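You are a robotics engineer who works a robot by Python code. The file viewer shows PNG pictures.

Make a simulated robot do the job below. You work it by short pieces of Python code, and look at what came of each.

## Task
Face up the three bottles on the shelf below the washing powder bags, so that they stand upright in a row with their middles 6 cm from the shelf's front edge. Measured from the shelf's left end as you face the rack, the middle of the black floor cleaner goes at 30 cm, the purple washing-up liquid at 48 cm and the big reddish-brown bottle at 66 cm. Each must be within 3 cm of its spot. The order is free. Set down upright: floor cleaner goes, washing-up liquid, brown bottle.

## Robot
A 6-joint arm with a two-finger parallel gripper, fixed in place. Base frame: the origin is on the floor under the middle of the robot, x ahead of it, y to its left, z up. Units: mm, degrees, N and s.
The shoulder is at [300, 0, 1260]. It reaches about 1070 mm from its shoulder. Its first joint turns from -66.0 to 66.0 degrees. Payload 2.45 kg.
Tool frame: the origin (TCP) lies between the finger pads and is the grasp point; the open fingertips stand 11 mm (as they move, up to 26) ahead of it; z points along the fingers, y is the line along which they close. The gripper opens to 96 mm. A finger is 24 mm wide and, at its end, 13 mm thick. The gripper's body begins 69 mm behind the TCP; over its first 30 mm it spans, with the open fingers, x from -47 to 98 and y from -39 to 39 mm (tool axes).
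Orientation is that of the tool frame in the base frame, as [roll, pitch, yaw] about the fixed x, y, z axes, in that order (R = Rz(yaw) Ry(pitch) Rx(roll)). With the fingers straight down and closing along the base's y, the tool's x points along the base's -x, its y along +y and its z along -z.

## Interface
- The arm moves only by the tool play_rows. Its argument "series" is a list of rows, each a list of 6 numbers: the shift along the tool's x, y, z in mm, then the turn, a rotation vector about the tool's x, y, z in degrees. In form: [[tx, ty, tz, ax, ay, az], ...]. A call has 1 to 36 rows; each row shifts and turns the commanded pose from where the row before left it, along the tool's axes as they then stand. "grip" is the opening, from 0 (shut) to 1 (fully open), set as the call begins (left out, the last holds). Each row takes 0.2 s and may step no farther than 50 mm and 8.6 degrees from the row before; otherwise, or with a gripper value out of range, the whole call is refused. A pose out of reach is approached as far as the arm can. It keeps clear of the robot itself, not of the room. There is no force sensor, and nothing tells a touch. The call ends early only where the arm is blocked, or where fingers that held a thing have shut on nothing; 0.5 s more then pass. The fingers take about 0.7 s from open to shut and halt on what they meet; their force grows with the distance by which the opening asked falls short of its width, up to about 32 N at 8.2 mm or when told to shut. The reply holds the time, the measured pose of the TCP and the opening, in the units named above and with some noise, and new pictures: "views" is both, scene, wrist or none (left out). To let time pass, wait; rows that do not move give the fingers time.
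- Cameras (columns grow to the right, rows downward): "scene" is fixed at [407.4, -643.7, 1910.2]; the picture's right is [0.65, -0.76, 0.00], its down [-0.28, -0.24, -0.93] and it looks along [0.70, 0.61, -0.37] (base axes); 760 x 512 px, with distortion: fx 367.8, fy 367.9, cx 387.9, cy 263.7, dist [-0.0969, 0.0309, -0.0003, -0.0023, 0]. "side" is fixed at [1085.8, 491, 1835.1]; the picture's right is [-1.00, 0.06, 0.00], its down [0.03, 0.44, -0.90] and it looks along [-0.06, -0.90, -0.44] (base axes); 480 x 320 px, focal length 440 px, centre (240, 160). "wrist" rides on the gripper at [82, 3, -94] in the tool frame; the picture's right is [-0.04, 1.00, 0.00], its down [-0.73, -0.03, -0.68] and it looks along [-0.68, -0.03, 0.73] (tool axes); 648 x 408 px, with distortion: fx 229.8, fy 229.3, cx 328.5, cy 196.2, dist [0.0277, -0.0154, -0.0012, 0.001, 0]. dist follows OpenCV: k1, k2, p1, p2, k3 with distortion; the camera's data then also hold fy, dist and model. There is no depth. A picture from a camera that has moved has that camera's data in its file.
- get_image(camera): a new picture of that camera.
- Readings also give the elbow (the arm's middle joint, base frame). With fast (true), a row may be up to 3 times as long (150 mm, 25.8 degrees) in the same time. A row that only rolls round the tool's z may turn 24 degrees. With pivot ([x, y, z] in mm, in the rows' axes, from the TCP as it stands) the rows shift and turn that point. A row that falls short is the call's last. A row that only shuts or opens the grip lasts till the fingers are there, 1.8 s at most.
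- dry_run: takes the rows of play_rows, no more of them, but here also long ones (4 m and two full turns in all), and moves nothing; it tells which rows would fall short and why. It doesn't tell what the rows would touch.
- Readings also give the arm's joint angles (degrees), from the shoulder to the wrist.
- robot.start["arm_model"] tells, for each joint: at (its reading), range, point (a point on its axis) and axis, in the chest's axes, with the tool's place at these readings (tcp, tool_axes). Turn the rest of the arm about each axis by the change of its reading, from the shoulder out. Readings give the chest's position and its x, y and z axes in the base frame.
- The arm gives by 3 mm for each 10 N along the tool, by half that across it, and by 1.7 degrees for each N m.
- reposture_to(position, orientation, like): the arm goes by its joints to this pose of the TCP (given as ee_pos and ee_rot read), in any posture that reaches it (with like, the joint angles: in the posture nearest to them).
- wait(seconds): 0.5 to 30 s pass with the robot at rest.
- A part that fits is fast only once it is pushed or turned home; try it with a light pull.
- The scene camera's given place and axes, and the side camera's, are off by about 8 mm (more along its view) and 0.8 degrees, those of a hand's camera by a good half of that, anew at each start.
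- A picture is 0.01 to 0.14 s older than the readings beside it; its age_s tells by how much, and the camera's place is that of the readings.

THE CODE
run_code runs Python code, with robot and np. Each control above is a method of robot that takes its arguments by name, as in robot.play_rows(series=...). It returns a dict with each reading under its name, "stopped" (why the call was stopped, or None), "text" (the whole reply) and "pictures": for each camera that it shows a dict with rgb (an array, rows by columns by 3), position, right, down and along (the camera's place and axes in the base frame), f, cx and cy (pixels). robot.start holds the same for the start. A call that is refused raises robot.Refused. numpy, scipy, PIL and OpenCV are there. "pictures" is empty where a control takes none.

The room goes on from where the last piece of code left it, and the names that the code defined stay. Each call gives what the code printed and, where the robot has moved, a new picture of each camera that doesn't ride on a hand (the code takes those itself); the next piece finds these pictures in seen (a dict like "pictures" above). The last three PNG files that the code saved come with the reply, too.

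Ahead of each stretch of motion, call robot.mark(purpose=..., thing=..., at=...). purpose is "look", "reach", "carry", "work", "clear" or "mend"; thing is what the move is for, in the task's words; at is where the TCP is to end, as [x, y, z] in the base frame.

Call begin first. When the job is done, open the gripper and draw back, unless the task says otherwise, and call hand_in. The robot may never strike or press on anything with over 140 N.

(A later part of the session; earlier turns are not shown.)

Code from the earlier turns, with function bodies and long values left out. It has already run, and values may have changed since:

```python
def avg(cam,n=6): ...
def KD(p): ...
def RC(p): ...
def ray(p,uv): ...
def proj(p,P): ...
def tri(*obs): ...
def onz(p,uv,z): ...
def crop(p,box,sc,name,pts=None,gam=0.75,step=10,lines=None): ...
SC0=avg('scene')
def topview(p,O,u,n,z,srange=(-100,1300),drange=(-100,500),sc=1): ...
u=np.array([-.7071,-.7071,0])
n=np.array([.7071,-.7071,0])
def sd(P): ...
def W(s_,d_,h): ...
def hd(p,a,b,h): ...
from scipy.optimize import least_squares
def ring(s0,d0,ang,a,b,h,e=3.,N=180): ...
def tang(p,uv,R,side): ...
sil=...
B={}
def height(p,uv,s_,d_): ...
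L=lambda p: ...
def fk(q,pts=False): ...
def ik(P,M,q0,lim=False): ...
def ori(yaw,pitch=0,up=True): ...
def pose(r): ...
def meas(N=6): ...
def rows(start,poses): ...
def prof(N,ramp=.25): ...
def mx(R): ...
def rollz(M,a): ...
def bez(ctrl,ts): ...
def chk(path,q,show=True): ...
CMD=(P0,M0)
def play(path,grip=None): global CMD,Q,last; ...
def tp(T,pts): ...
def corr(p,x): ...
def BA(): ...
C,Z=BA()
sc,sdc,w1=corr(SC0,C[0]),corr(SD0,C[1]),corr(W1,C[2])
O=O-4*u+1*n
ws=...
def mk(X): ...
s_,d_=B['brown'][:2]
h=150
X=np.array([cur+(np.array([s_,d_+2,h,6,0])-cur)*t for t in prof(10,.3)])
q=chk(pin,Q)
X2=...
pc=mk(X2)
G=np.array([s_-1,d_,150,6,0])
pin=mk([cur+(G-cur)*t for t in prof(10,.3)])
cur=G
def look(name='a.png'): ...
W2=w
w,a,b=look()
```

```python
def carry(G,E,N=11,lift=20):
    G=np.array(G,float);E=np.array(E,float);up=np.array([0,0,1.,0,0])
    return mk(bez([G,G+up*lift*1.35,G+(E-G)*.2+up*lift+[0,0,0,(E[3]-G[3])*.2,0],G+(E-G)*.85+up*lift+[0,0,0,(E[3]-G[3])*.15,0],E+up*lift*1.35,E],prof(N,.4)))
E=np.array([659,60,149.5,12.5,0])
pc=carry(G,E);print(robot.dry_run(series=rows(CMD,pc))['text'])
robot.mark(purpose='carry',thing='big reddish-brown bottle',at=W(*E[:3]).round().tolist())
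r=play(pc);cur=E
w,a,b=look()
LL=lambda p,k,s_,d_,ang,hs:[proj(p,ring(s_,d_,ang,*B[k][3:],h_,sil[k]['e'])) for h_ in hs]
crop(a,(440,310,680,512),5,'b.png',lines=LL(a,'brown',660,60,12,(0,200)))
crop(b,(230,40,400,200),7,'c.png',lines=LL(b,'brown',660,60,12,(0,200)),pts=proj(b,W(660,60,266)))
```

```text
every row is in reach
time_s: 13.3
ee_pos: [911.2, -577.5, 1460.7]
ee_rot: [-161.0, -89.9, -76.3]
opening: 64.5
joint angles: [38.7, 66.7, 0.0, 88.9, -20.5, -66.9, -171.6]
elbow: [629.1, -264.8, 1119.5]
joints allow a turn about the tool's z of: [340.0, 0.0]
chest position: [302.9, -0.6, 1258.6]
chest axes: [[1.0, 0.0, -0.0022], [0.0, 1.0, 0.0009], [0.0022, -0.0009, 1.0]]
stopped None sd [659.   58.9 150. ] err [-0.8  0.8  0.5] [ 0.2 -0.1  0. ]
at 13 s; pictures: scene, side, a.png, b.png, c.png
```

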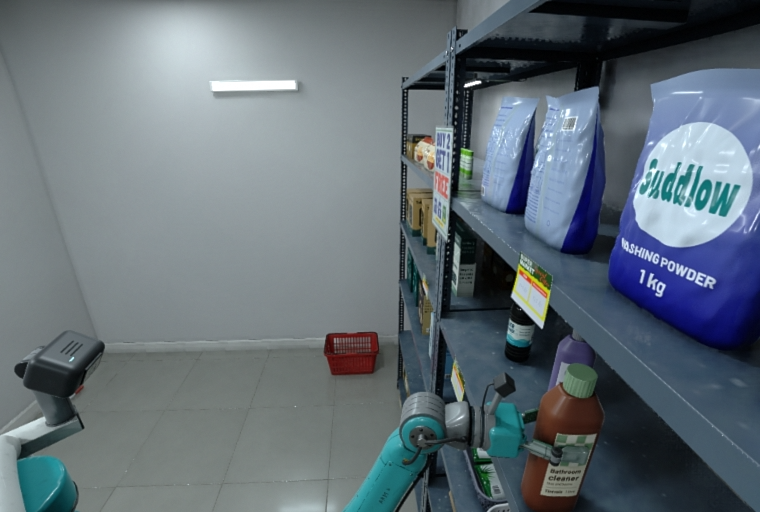

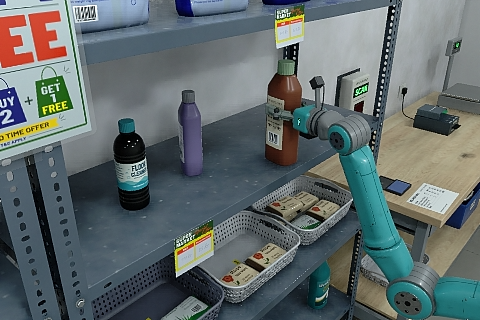

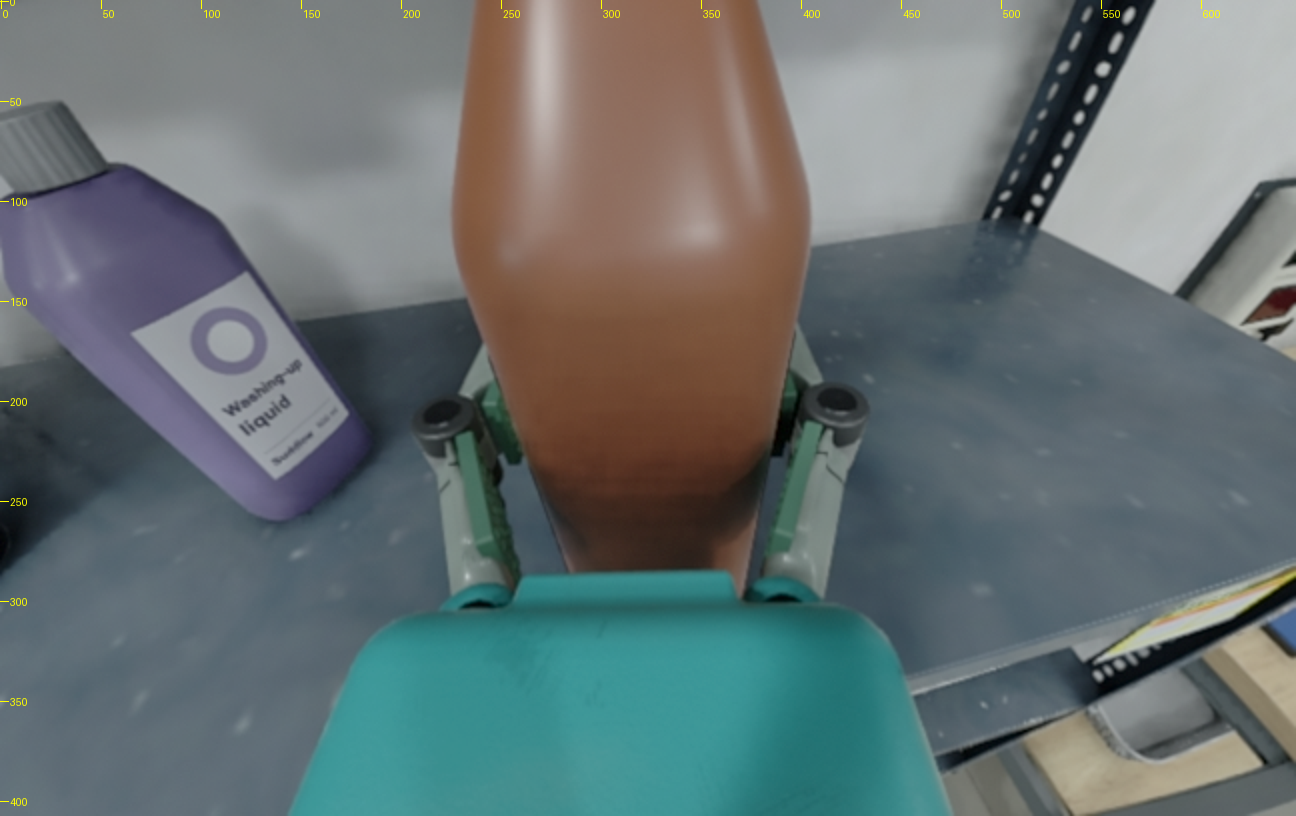

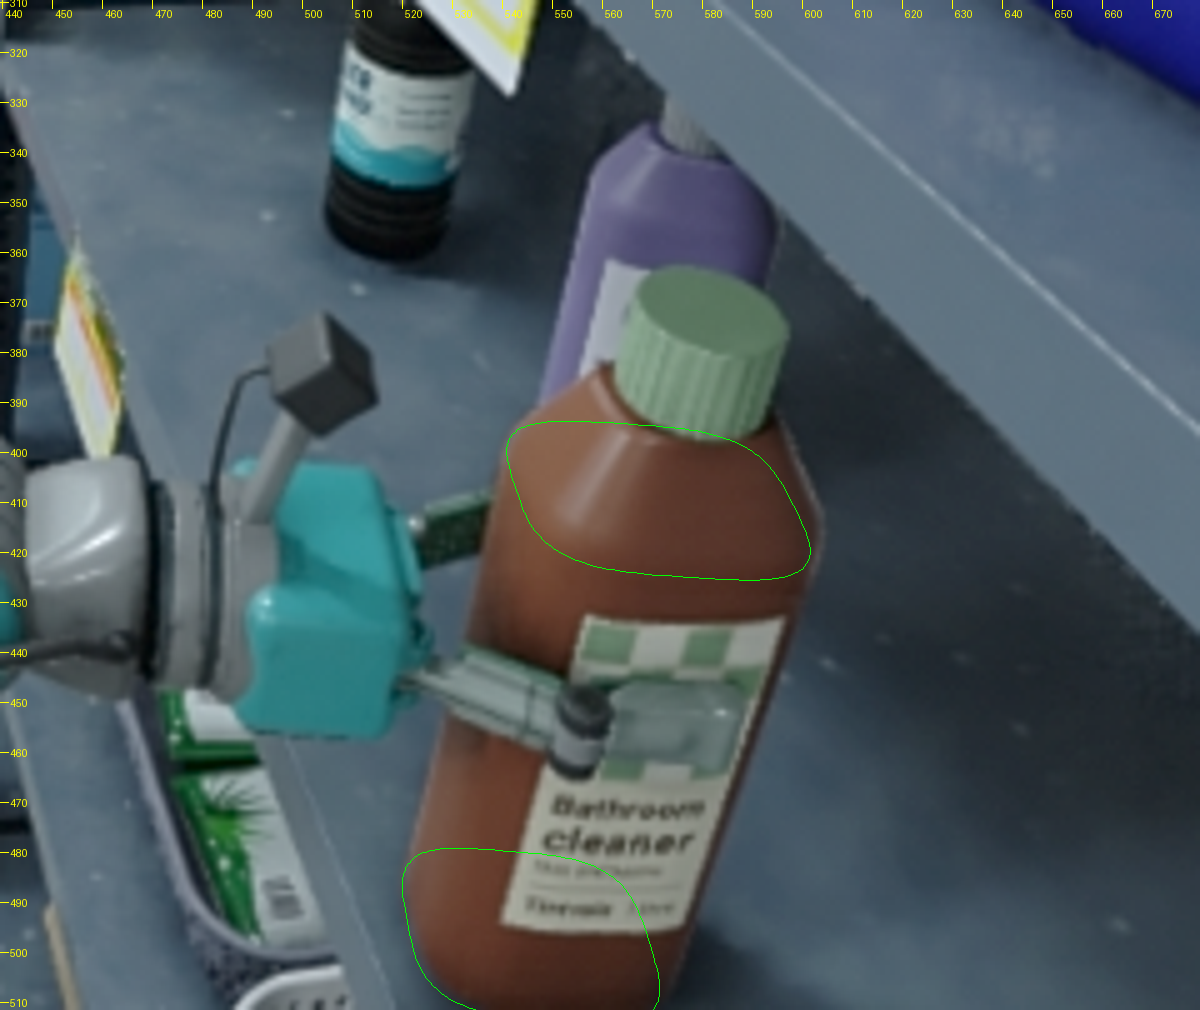

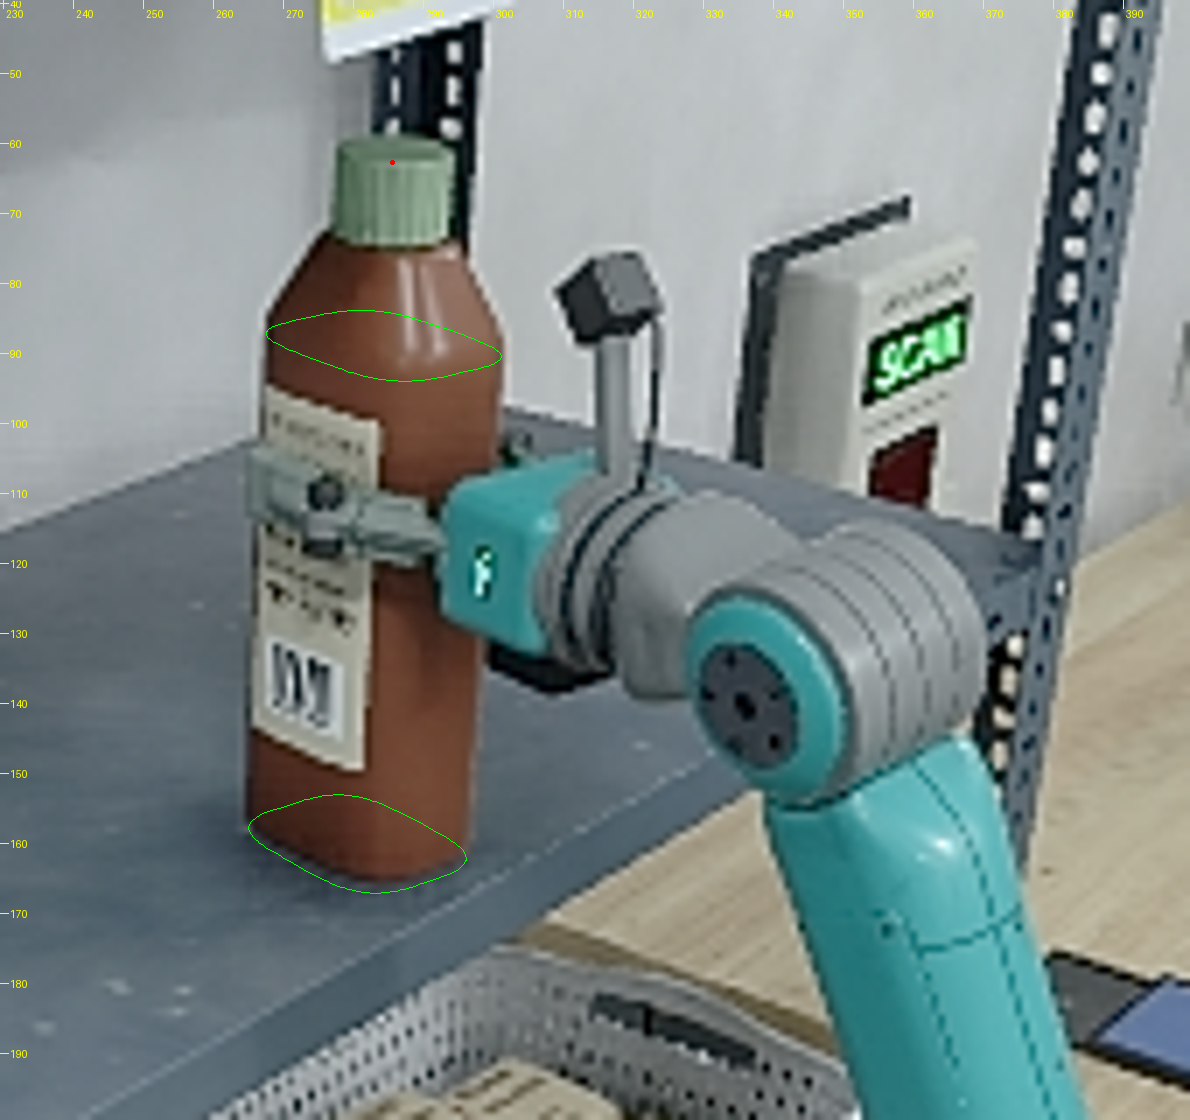

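```python
W3=w
print('cap h',height(sdc,(245.5,54),656,187),height(sdc,(285.8,60.8),659,59), sd(tri((sdc,(285.8,60.8)),(sc,(582,372.5)))[0]))
BR=tri((W2,(149.5,283)),(W3,(174,204.5)),(sc,(577.7,405.5)));BL=tri((W2,(89.5,342.5)),(W3,(137.5,238.5)),(sc,(552,398.7)))
v=sd(BR[0])-sd(BL[0]);print(sd(BR[0]),BR[1],sd(BL[0]),BL[1],np.degrees(np.arctan2(v[0],v[1])))
from scipy.interpolate import BSpline
def spl(ctrl,ts,k=3):
    C_=np.array(ctrl,float);m=len(C_);kn=np.r_[[0]*k,np.linspace(0,1,m-k+1),[1]*k]
    X=BSpline(kn,C_,k)(np.linspace(0,1,1000));L_=np.r_[0,np.cumsum(np.linalg.norm(np.diff(X[:,:3],axis=0),axis=1))];print('len',L_[-1].round());L_/=L_[-1]
    return np.array([np.interp(ts,L_,X[:,j]) for j in range(C_.shape[1])]).T
hand=[]
for sg in(1,-1):
    pl=np.array([(0,-65),(25,-65),(48,-32),(48,11),(61,11),(72,-30),(42,-70),(45,-150),(55,-180),(55,-265)])
    for p_,q_ in zip(pl[:-1],pl[1:]):
        for t in np.linspace(0,1,10): y_,z_=p_+(q_-p_)*t;hand.append([0,sg*y_,z_])
def clear(path,obs):
    for T in path:
        H=tp(T,hand)[:,:2];print(sd(T[0]),[round(float(np.linalg.norm(H[:,None]-o_[None,:,:2],axis=2).min())) for o_ in obs])
obs=[ring(659,59,12,42,32,0,3.5),ring(*B['purple'],0,3.5),ring(*B['black'],0,2)]
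G2=np.array([455,193,105,21,0])
X=spl([[659,60,147.5,12.5,0],[651,24,147,12.5,2],[640,-30,145,13,5],[590,-32,138,15,3],[490,-20,122,18,0],[405,45,108,21,0],[428,128,105,21,0],G2],prof(17,.2))
p2=mk(X);chk(p2,Q);clear(p2,obs);print(mx(rows(CMD,p2)),robot.dry_run(series=rows(CMD,p2))['text'])
```

```text
cap h [655.7 187.4 268.8] [659.1  58.8 271.1] [662.4  60.9 269.9]
[489.4 211.1  34.2] [np.float64(1.3), np.float64(1.0), np.float64(2.2)] [459.3 166.6  30.3] [np.float64(0.7), np.float64(0.9), np.float64(1.5)] 34.09806440915986
len 474.0
[657.4  52.7 147.4] wr [ 609.4 -163.6  147.4] [  38.2   65.7   90.1  -21.   -67.3 -171.1] 0.0 
[652.8  32.5 147. ] wr [ 604.6 -183.8  147. ] [  37.5   64.5   94.   -21.4  -69.8 -170.8] 0.0 
[644.9   3.9 145.9] wr [ 595.8 -212.3  146. ] [  36.3   62.8   99.2  -22.5  -73.3 -170.2] 0.0 
[627.8 -23.1 143.4] wr [ 576.2 -238.6  143.4] [  33.8   61.4  103.5  -25.4  -76.3 -169.5] 0.0 
[597.  -30.3 138.8] wr [ 541.  -244.7  138.9] [  30.1   61.   103.4  -30.4  -76.5 -168.8] 0.0 
[565.  -28.3 133.9] wr [ 505.  -241.6  134. ] [  26.7   61.   101.3  -35.3  -75.4 -167.6] 0.0 
[533.2 -23.4 128.9] wr [ 469.5 -235.7  128.9] [  23.6   61.4   98.3  -39.9  -74.2 -165.8] 0.0 
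[502.3 -14.9 123.9] wr [ 434.9 -226.   124. ] [  20.9   62.2   94.3  -44.3  -72.7 -163.2] 0.0 
[473.   -1.6 119.2] wr [ 402.2 -211.6  119.2] [  18.7   63.5   89.   -48.3  -70.9 -159.6] 0.0 
[447.3  17.7 114.7] wr [ 373.2 -191.2  114.7] [  17.3   65.4   82.5  -52.   -68.9 -155.2] 0.0 
[428.8  43.9 110.8] wr [ 352.  -164.   110.8] [  16.8   68.1   74.5  -54.9  -66.3 -150.2] 0.0 
[422.2  75.3 107.9] wr [ 343.7 -131.9  108. ] [  17.4   71.3   66.   -56.8  -63.2 -145.4] 0.0 
[425.8 107.5 106.3] wr [346.7 -99.5 106.3] [  18.7   74.7   57.5  -58.1  -59.8 -141. ] 0.0 
[434.5 138.8 105.4] wr [355.1 -68.1 105.5] [  20.3   78.5   48.3  -59.7  -56.  -136.3] 0.0 
[444.5 166.8 105.1] wr [365.1 -40.1 105.1] [  21.8   83.1   37.8  -62.1  -52.1 -130.7] 0.0 
[452.2 186.1 105. ] wr [372.7 -20.8 105. ] [  22.8   88.    27.1  -65.7  -48.7 -124.3] 0.0 
[455. 193. 105.] wr [375.6 -13.9 105. ] [  23.1   90.9   20.6  -68.4  -47.  -120.2] 0.0 
[657.4  52.7 147.4] [16, 160, 314]
[652.8  32.5 147. ] [16, 169, 318]
[644.9   3.9 145.9] [23, 183, 324]
[627.8 -23.1 143.4] [40, 193, 321]
[597.  -30.3 138.8] [50, 183, 298]
[565.  -28.3 133.9] [56, 168, 270]
[533.2 -23.4 128.9] [66, 155, 241]
[502.3 -14.9 123.9] [82, 144, 211]
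[473.   -1.6 119.2] [101, 134, 179]
[447.3  17.7 114.7] [119, 123, 147]
[428.8  43.9 110.8] [134, 106, 116]
[422.2  75.3 107.9] [142, 82, 92]
[425.8 107.5 106.3] [142, 56, 76]
[434.5 138.8 105.4] [138, 33, 71]
[444.5 166.8 105.1] [134, 23, 76]
[452.2 186.1 105. ] [133, 22, 85]
[455. 193. 105.] [132, 22, 89]
(17, np.float64(32.5), np.float64(1.5)) every row is in reach
at 13 s; pictures: scene, side
```

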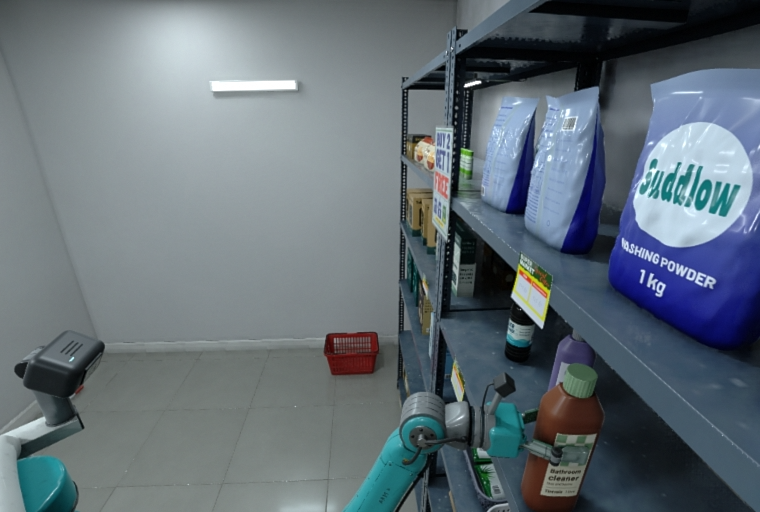

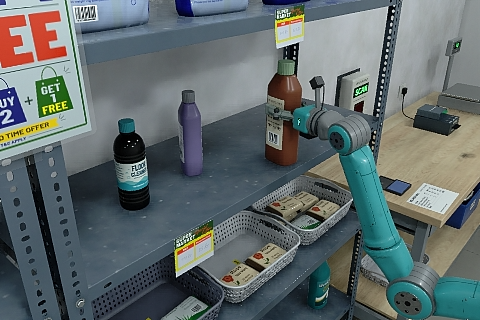

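```python
E=np.array([659,60,147,12.5,0])
robot.mark(purpose='carry',thing='big reddish-brown bottle',at=W(*E[:3]).round().tolist())
r=play(mk([E]))
A1=np.array([641,-20,145,13,5])
robot.mark(purpose='clear',thing='big reddish-brown bottle',at=W(*A1[:3]).round().tolist())
r=play([CMD],1)
assert r['opening']>92
r=play(mk([E+(A1-E)*t for t in prof(4,.4)]))
assert r['stopped'] is None
G2=np.array([453,190,108,22,0])
p2=mk(spl([A1,[590,-30,138,15,3],[490,-20,122,18,0],[402,45,110,22,0],[425,128,108,22,0],G2],prof(14,.25)))
dr=robot.dry_run(series=rows(CMD,p2))['text'];print(dr,chk(p2,Q,False));assert dr.startswith('every')
robot.mark(purpose='reach',thing='purple washing-up liquid',at=W(*G2[:3]).round().tolist())
r=play(p2)
w,a,b=look();crop(w,(0,0,648,408),2,'a.png',step=50,lines=[proj(w,ring(*B['purple'],h_,3.5)) for h_ in (0,108,155)],pts=proj(w,W(457,197,210)))
crop(a,(440,290,680,512),5,'b.png');crop(b,(100,40,340,220),5,'c.png')
```

```text
time_s: 13.9
ee_pos: [911.9, -578.7, 1459.8]
ee_rot: [103.5, -90.0, 19.1]
opening: 64.5
joint angles: [38.7, 66.4, 0.0, 89.0, -20.4, -66.7, -171.7]
elbow: [630.9, -264.4, 1118.9]
joints allow a turn about the tool's z of: [340.0, 0.0]
chest position: [302.8, -0.6, 1258.7]
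chest axes: [[1.0, 0.0, -0.0022], [0.0, 1.0, 0.0009], [0.0022, -0.0009, 1.0]]
stopped None sd [659.3  60.2 149.1] err [-0.1 -0.4  2.1] [0.1 0.  0. ]
time_s: 15.2
ee_pos: [911.5, -578.2, 1460.0]
ee_rot: [133.6, -89.9, -11.0]
opening: 96.1
joint angles: [38.7, 66.4, 0.0, 89.1, -20.4, -66.9, -171.7]
elbow: [630.9, -264.4, 1118.9]
joints allow a turn about the tool's z of: [340.0, 0.0]
chest position: [302.6, -0.3, 1258.7]
chest axes: [[1.0, 0.0, -0.0019], [0.0, 1.0, 0.0007], [0.0019, -0.0007, 1.0]]
stopped None sd [659.3  59.6 149.3] err [-0.5  0.1  2.3] [ 0.1 -0.1 -0.1]
time_s: 17.0
ee_pos: [867.7, -510.5, 1455.9]
ee_rot: [-89.8, -85.0, -148.3]
opening: 96.1
joint angles: [35.7, 61.8, 0.0, 103.7, -23.1, -76.5, -169.3]
elbow: [637.2, -240.7, 1088.6]
joints allow a turn about the tool's z of: [340.0, 0.0]
chest position: [302.5, -0.2, 1258.7]
chest axes: [[1.0, 0.0001, -0.0019], [-0.0001, 1.0, 0.0006], [0.0019, -0.0006, 1.0]]
stopped None sd [642.4 -19.2 145.2] err [-0.4 -1.5  0.2] [-0.1  0.  -0. ]
len 393.0
every row is in reach [  22.7   92.2    0.    18.4  -70.2  -47.9 -118.3]
time_s: 20.7
ee_pos: [1149.7, -527.1, 1418.7]
ee_rot: [76.7, -89.9, 36.1]
opening: 96.1
joint angles: [22.9, 91.4, 0.0, 20.6, -69.0, -48.3, -120.1]
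elbow: [710.4, -172.4, 1310.1]
joints allow a turn about the tool's z of: [290.0, -60.0]
chest position: [302.8, -0.1, 1258.7]
chest axes: [[1.0, -0.0001, -0.0021], [0.0001, 1.0, 0.0005], [0.0021, -0.0005, 1.0]]
stopped None sd [454.7 191.9 108. ] err [ 0.1 -2.6  0. ] [-0.2  0.  -0.1]
at 21 s; pictures: scene, side, a.png, b.png, c.png
```

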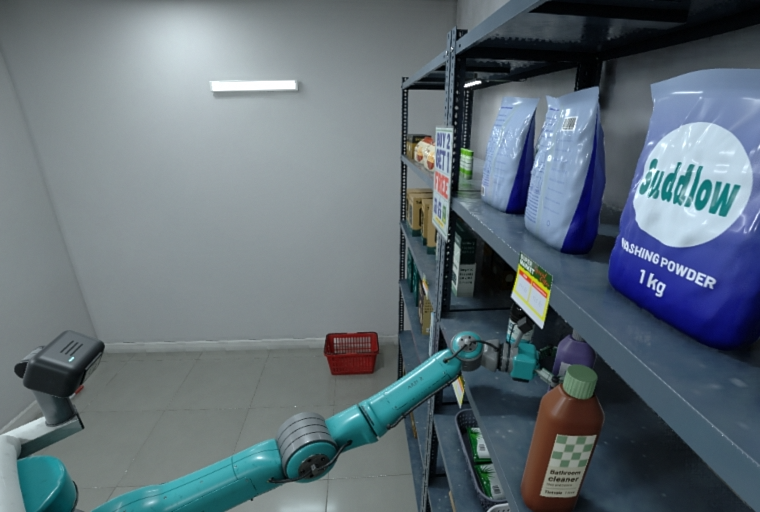

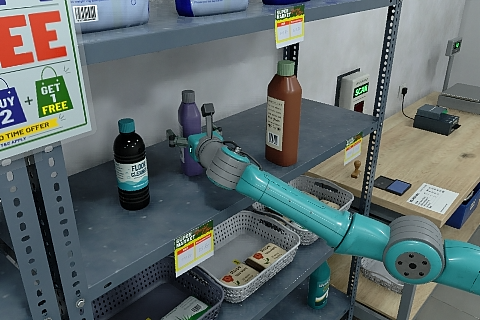

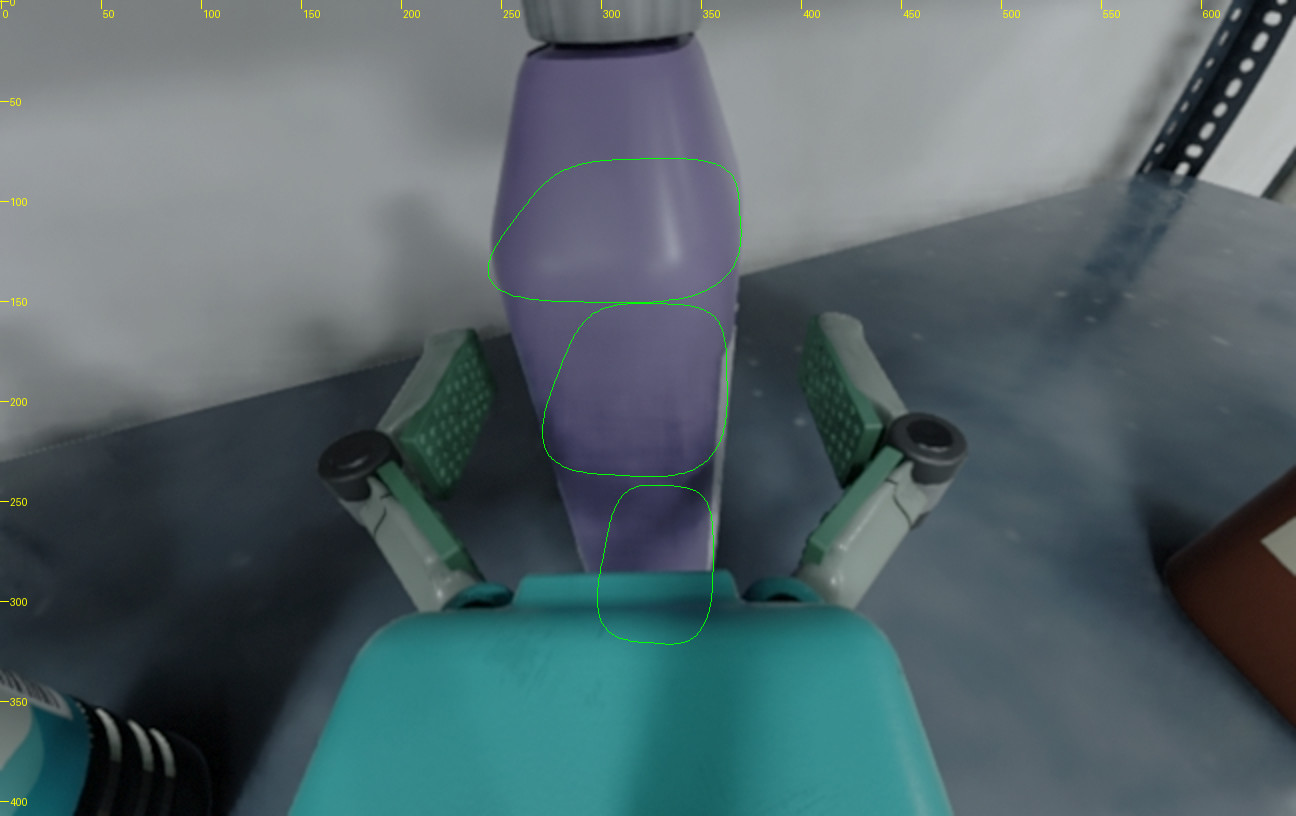

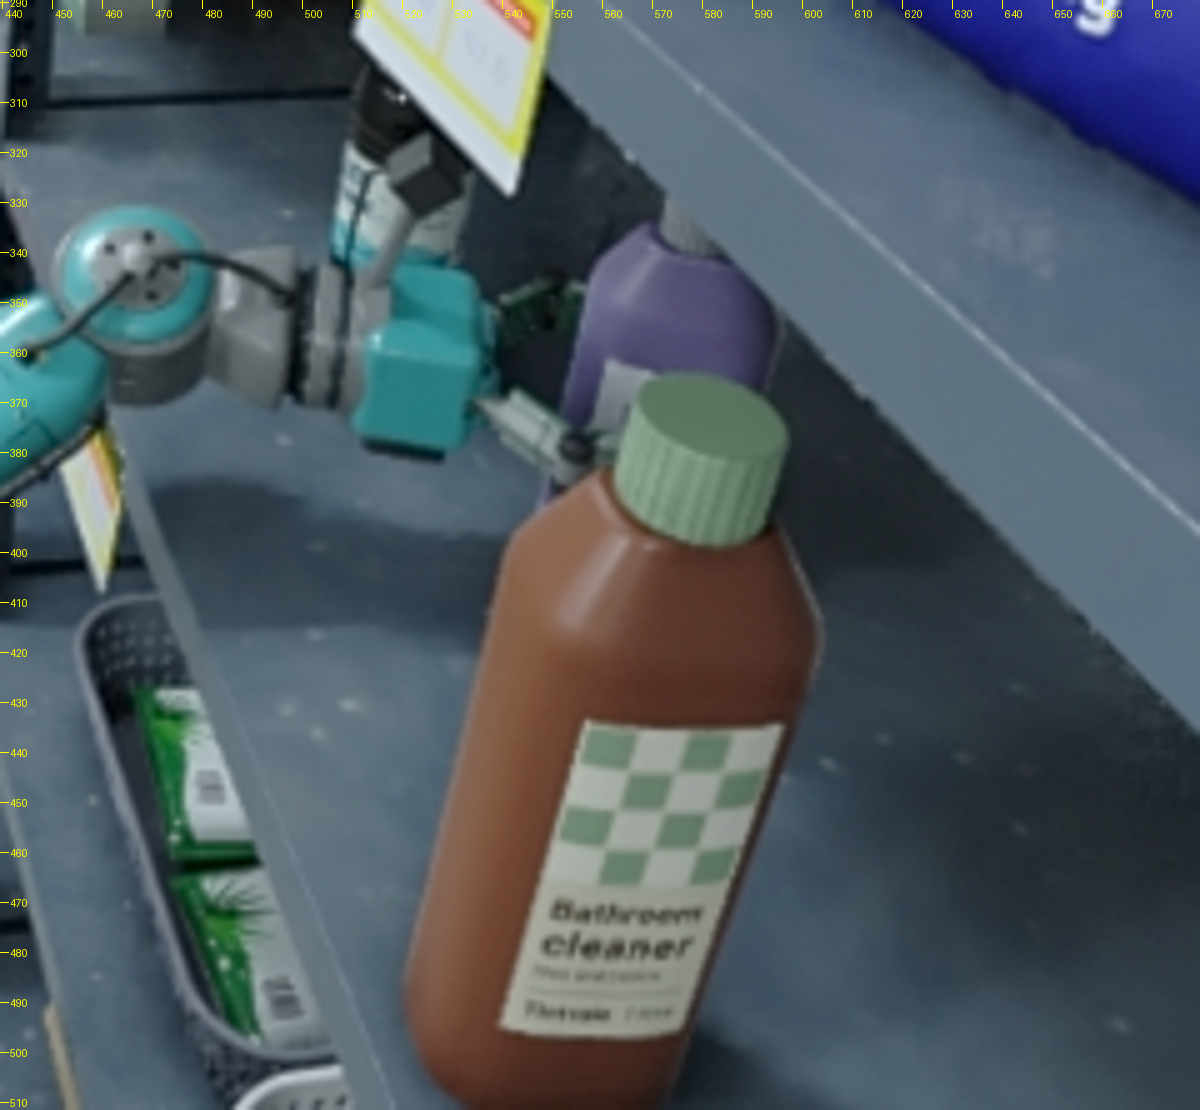

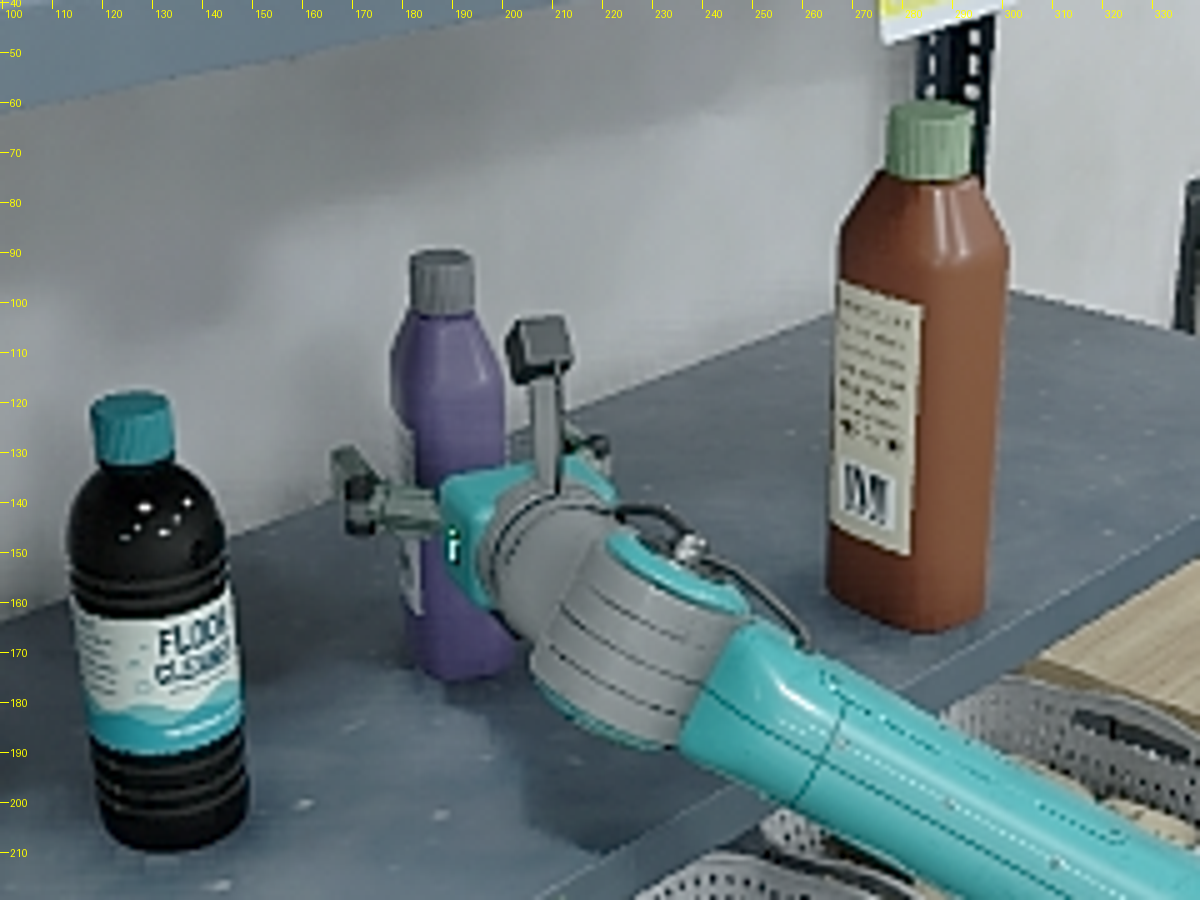

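```python
r=play([CMD],0)
w,a,b=look();crop(b,(140,70,260,200),8,'c.png',pts=[(187.5,91)])
E=np.array([478.5,55,106,12.5,0])
pc=carry(G2,E);chk(pc,Q);print(robot.dry_run(series=rows(CMD,pc))['text'])
```

```text
time_s: 22.2
ee_pos: [1150.0, -525.7, 1419.2]
ee_rot: [119.9, -89.6, -7.2]
opening: 51.7
joint angles: [22.8, 91.5, 0.0, 20.5, -68.9, -48.6, -120.4]
elbow: [709.0, -171.7, 1310.9]
joints allow a turn about the tool's z of: [290.0, -60.0]
chest position: [302.8, -0.1, 1258.7]
chest axes: [[1.0, 0.0, -0.0022], [0.0, 1.0, 0.0005], [0.0022, -0.0005, 1.0]]
stopped None sd [453.5 191.1 108.5] err [ 0.4 -1.2  0.5] [-0.3 -0.2 -0.3]
[453.  189.8 111.6] wr [370.1 -15.7 111.6] [  22.7   92.8   17.5  -70.3  -47.8 -118. ] 0.0 
[453.9 185.1 120.4] wr [373.  -21.2 120.5] [  22.8   90.3   24.4  -66.4  -48.9 -123.6] 0.0 
[456.6 170.7 125.8] wr [380.8 -37.6 125.9] [  22.9   84.7   37.5  -59.5  -51.2 -133.3] 0.0 
[460.2 151.9 127.6] wr [390.2 -58.4 127.6] [  22.9   80.1   48.4  -53.9  -53.5 -140.8] 0.0 
[463.9 132.  128. ] wr [399.6 -80.1 128. ] [  23.    76.4   57.2  -49.5  -55.7 -146.6] 0.0 
[467.7 112.1 127.7] wr [ 408.5 -101.5  127.8] [  23.    73.4   64.6  -45.9  -57.9 -151.2] 0.0 
[471.5  92.2 126.9] wr [ 416.9 -122.6  126.9] [  23.    70.8   71.   -43.1  -60.1 -155. ] 0.0 
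[475.   73.5 124.7] wr [ 424.3 -142.3  124.7] [  22.9   68.5   76.5  -40.8  -62.1 -158. ] 0.0 
[477.7  59.3 118.8] wr [ 429.3 -157.   118.8] [  22.9   66.5   80.5  -39.6  -63.4 -159.7] 0.0 
[478.5  55.2 109.6] wr [ 430.5 -161.2  109.6] [  22.8   65.2   82.1  -39.5  -63.6 -159.9] 0.0 
[478.5  55.  106. ] wr [ 430.5 -161.3  106. ] [  22.8   64.8   82.3  -39.5  -63.4 -159.8] 0.0 
every row is in reach
at 22 s; pictures: scene, side, a.png, c.png
```

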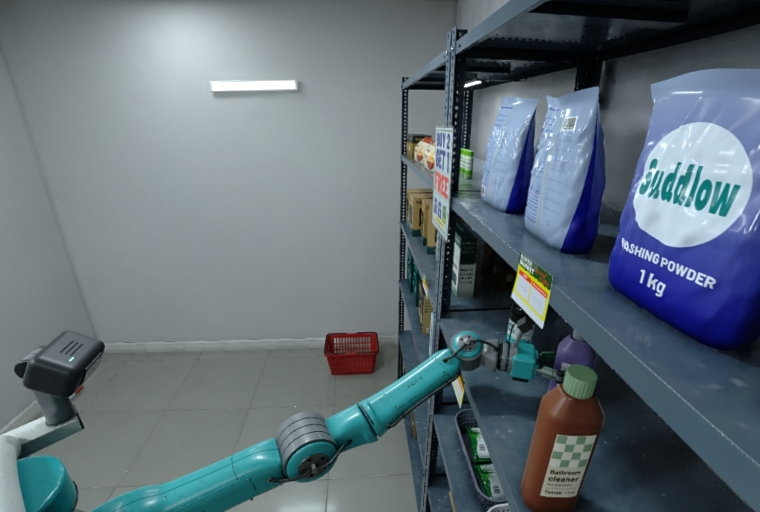

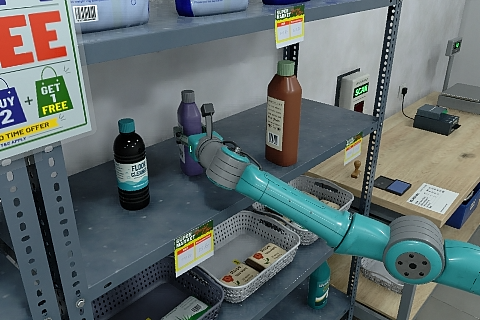

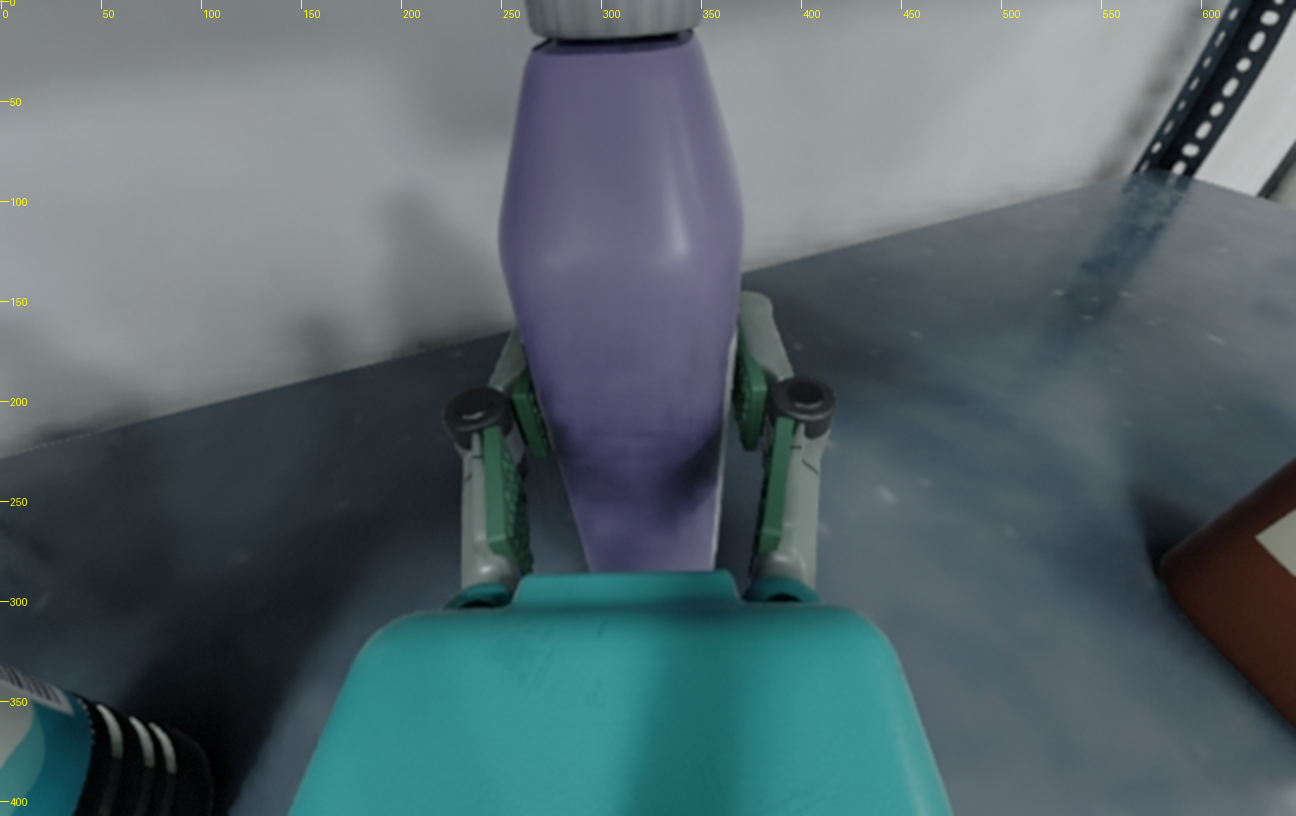

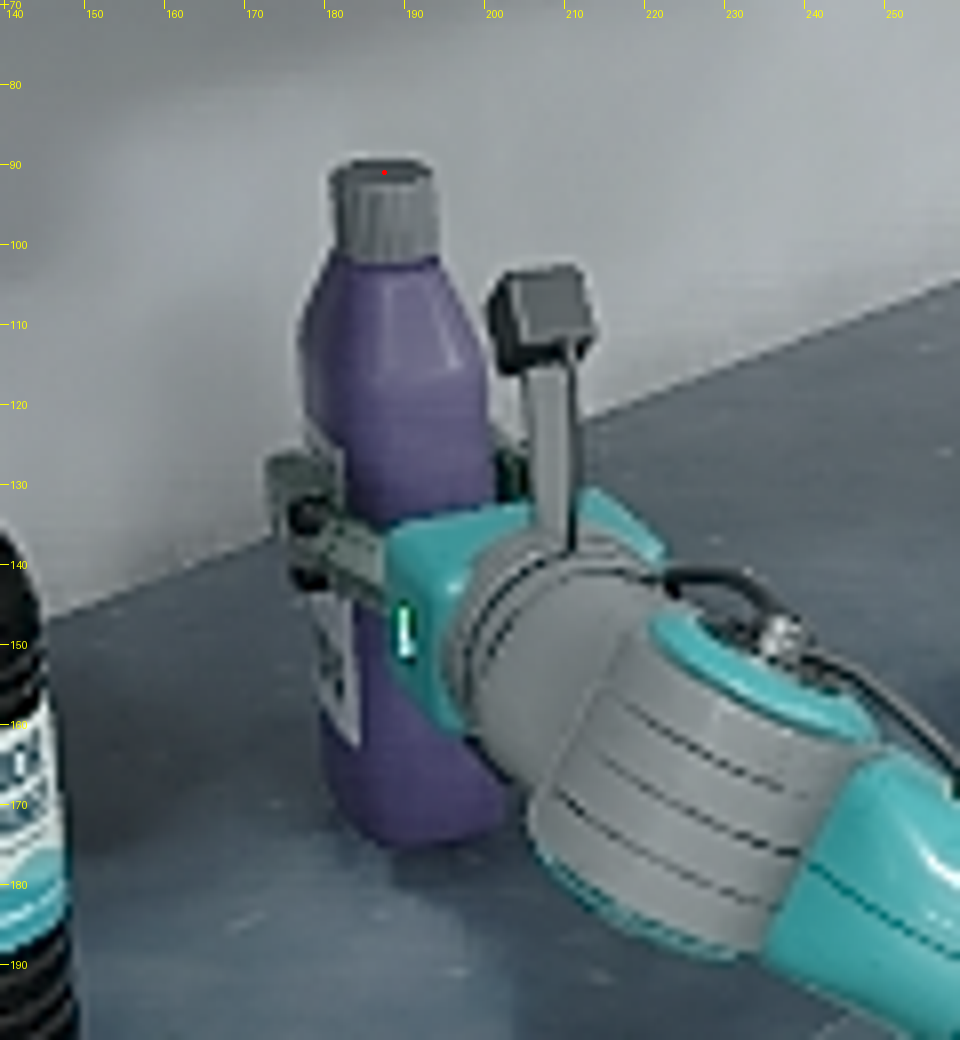

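```python
E=np.array([479,55,105.7,7,0])
pc=carry(G2,E);dr=robot.dry_run(series=rows(CMD,pc))['text'];print(dr);assert dr.startswith('every')
robot.mark(purpose='carry',thing='purple washing-up liquid',at=W(*E[:3]).round().tolist())
r=play(pc)
w,a,b=look();crop(w,(0,0,648,408),2,'a.png',step=50,lines=[proj(w,ring(*B['black'],h_,2)) for h_ in (0,50,105)])
crop(a,(420,290,620,470),6,'b.png',lines=LL(a,'purple',480,60,12,(0,155)),pts=proj(a,W(480,60,212)))
crop(b,(190,70,340,220),7,'c.png',lines=LL(b,'purple',480,60,12,(0,155)),pts=proj(b,W(480,60,212)))
print(height(sdc,(187.5,91),457,197))
```

```text
every row is in reach
time_s: 24.8
ee_pos: [1034.1, -448.1, 1420.1]
ee_rot: [126.0, -89.7, 1.6]
opening: 51.7
joint angles: [24.5, 64.1, 0.0, 85.3, -31.5, -63.3, -164.7]
elbow: [681.0, -175.1, 1104.2]
joints allow a turn about the tool's z of: [330.0, 0.0]
chest position: [302.7, -0.0, 1258.7]
chest axes: [[1.0, 0.0, -0.002], [0.0, 1.0, 0.0005], [0.002, -0.0005, 1.0]]
stopped None sd [480.6  54.3 109.4] err [-1.6 -0.6  3.7] [-0.4 -0.2 -0.2]
[457.  197.  210.7]
at 25 s; pictures: scene, side, a.png, b.png, c.png
```

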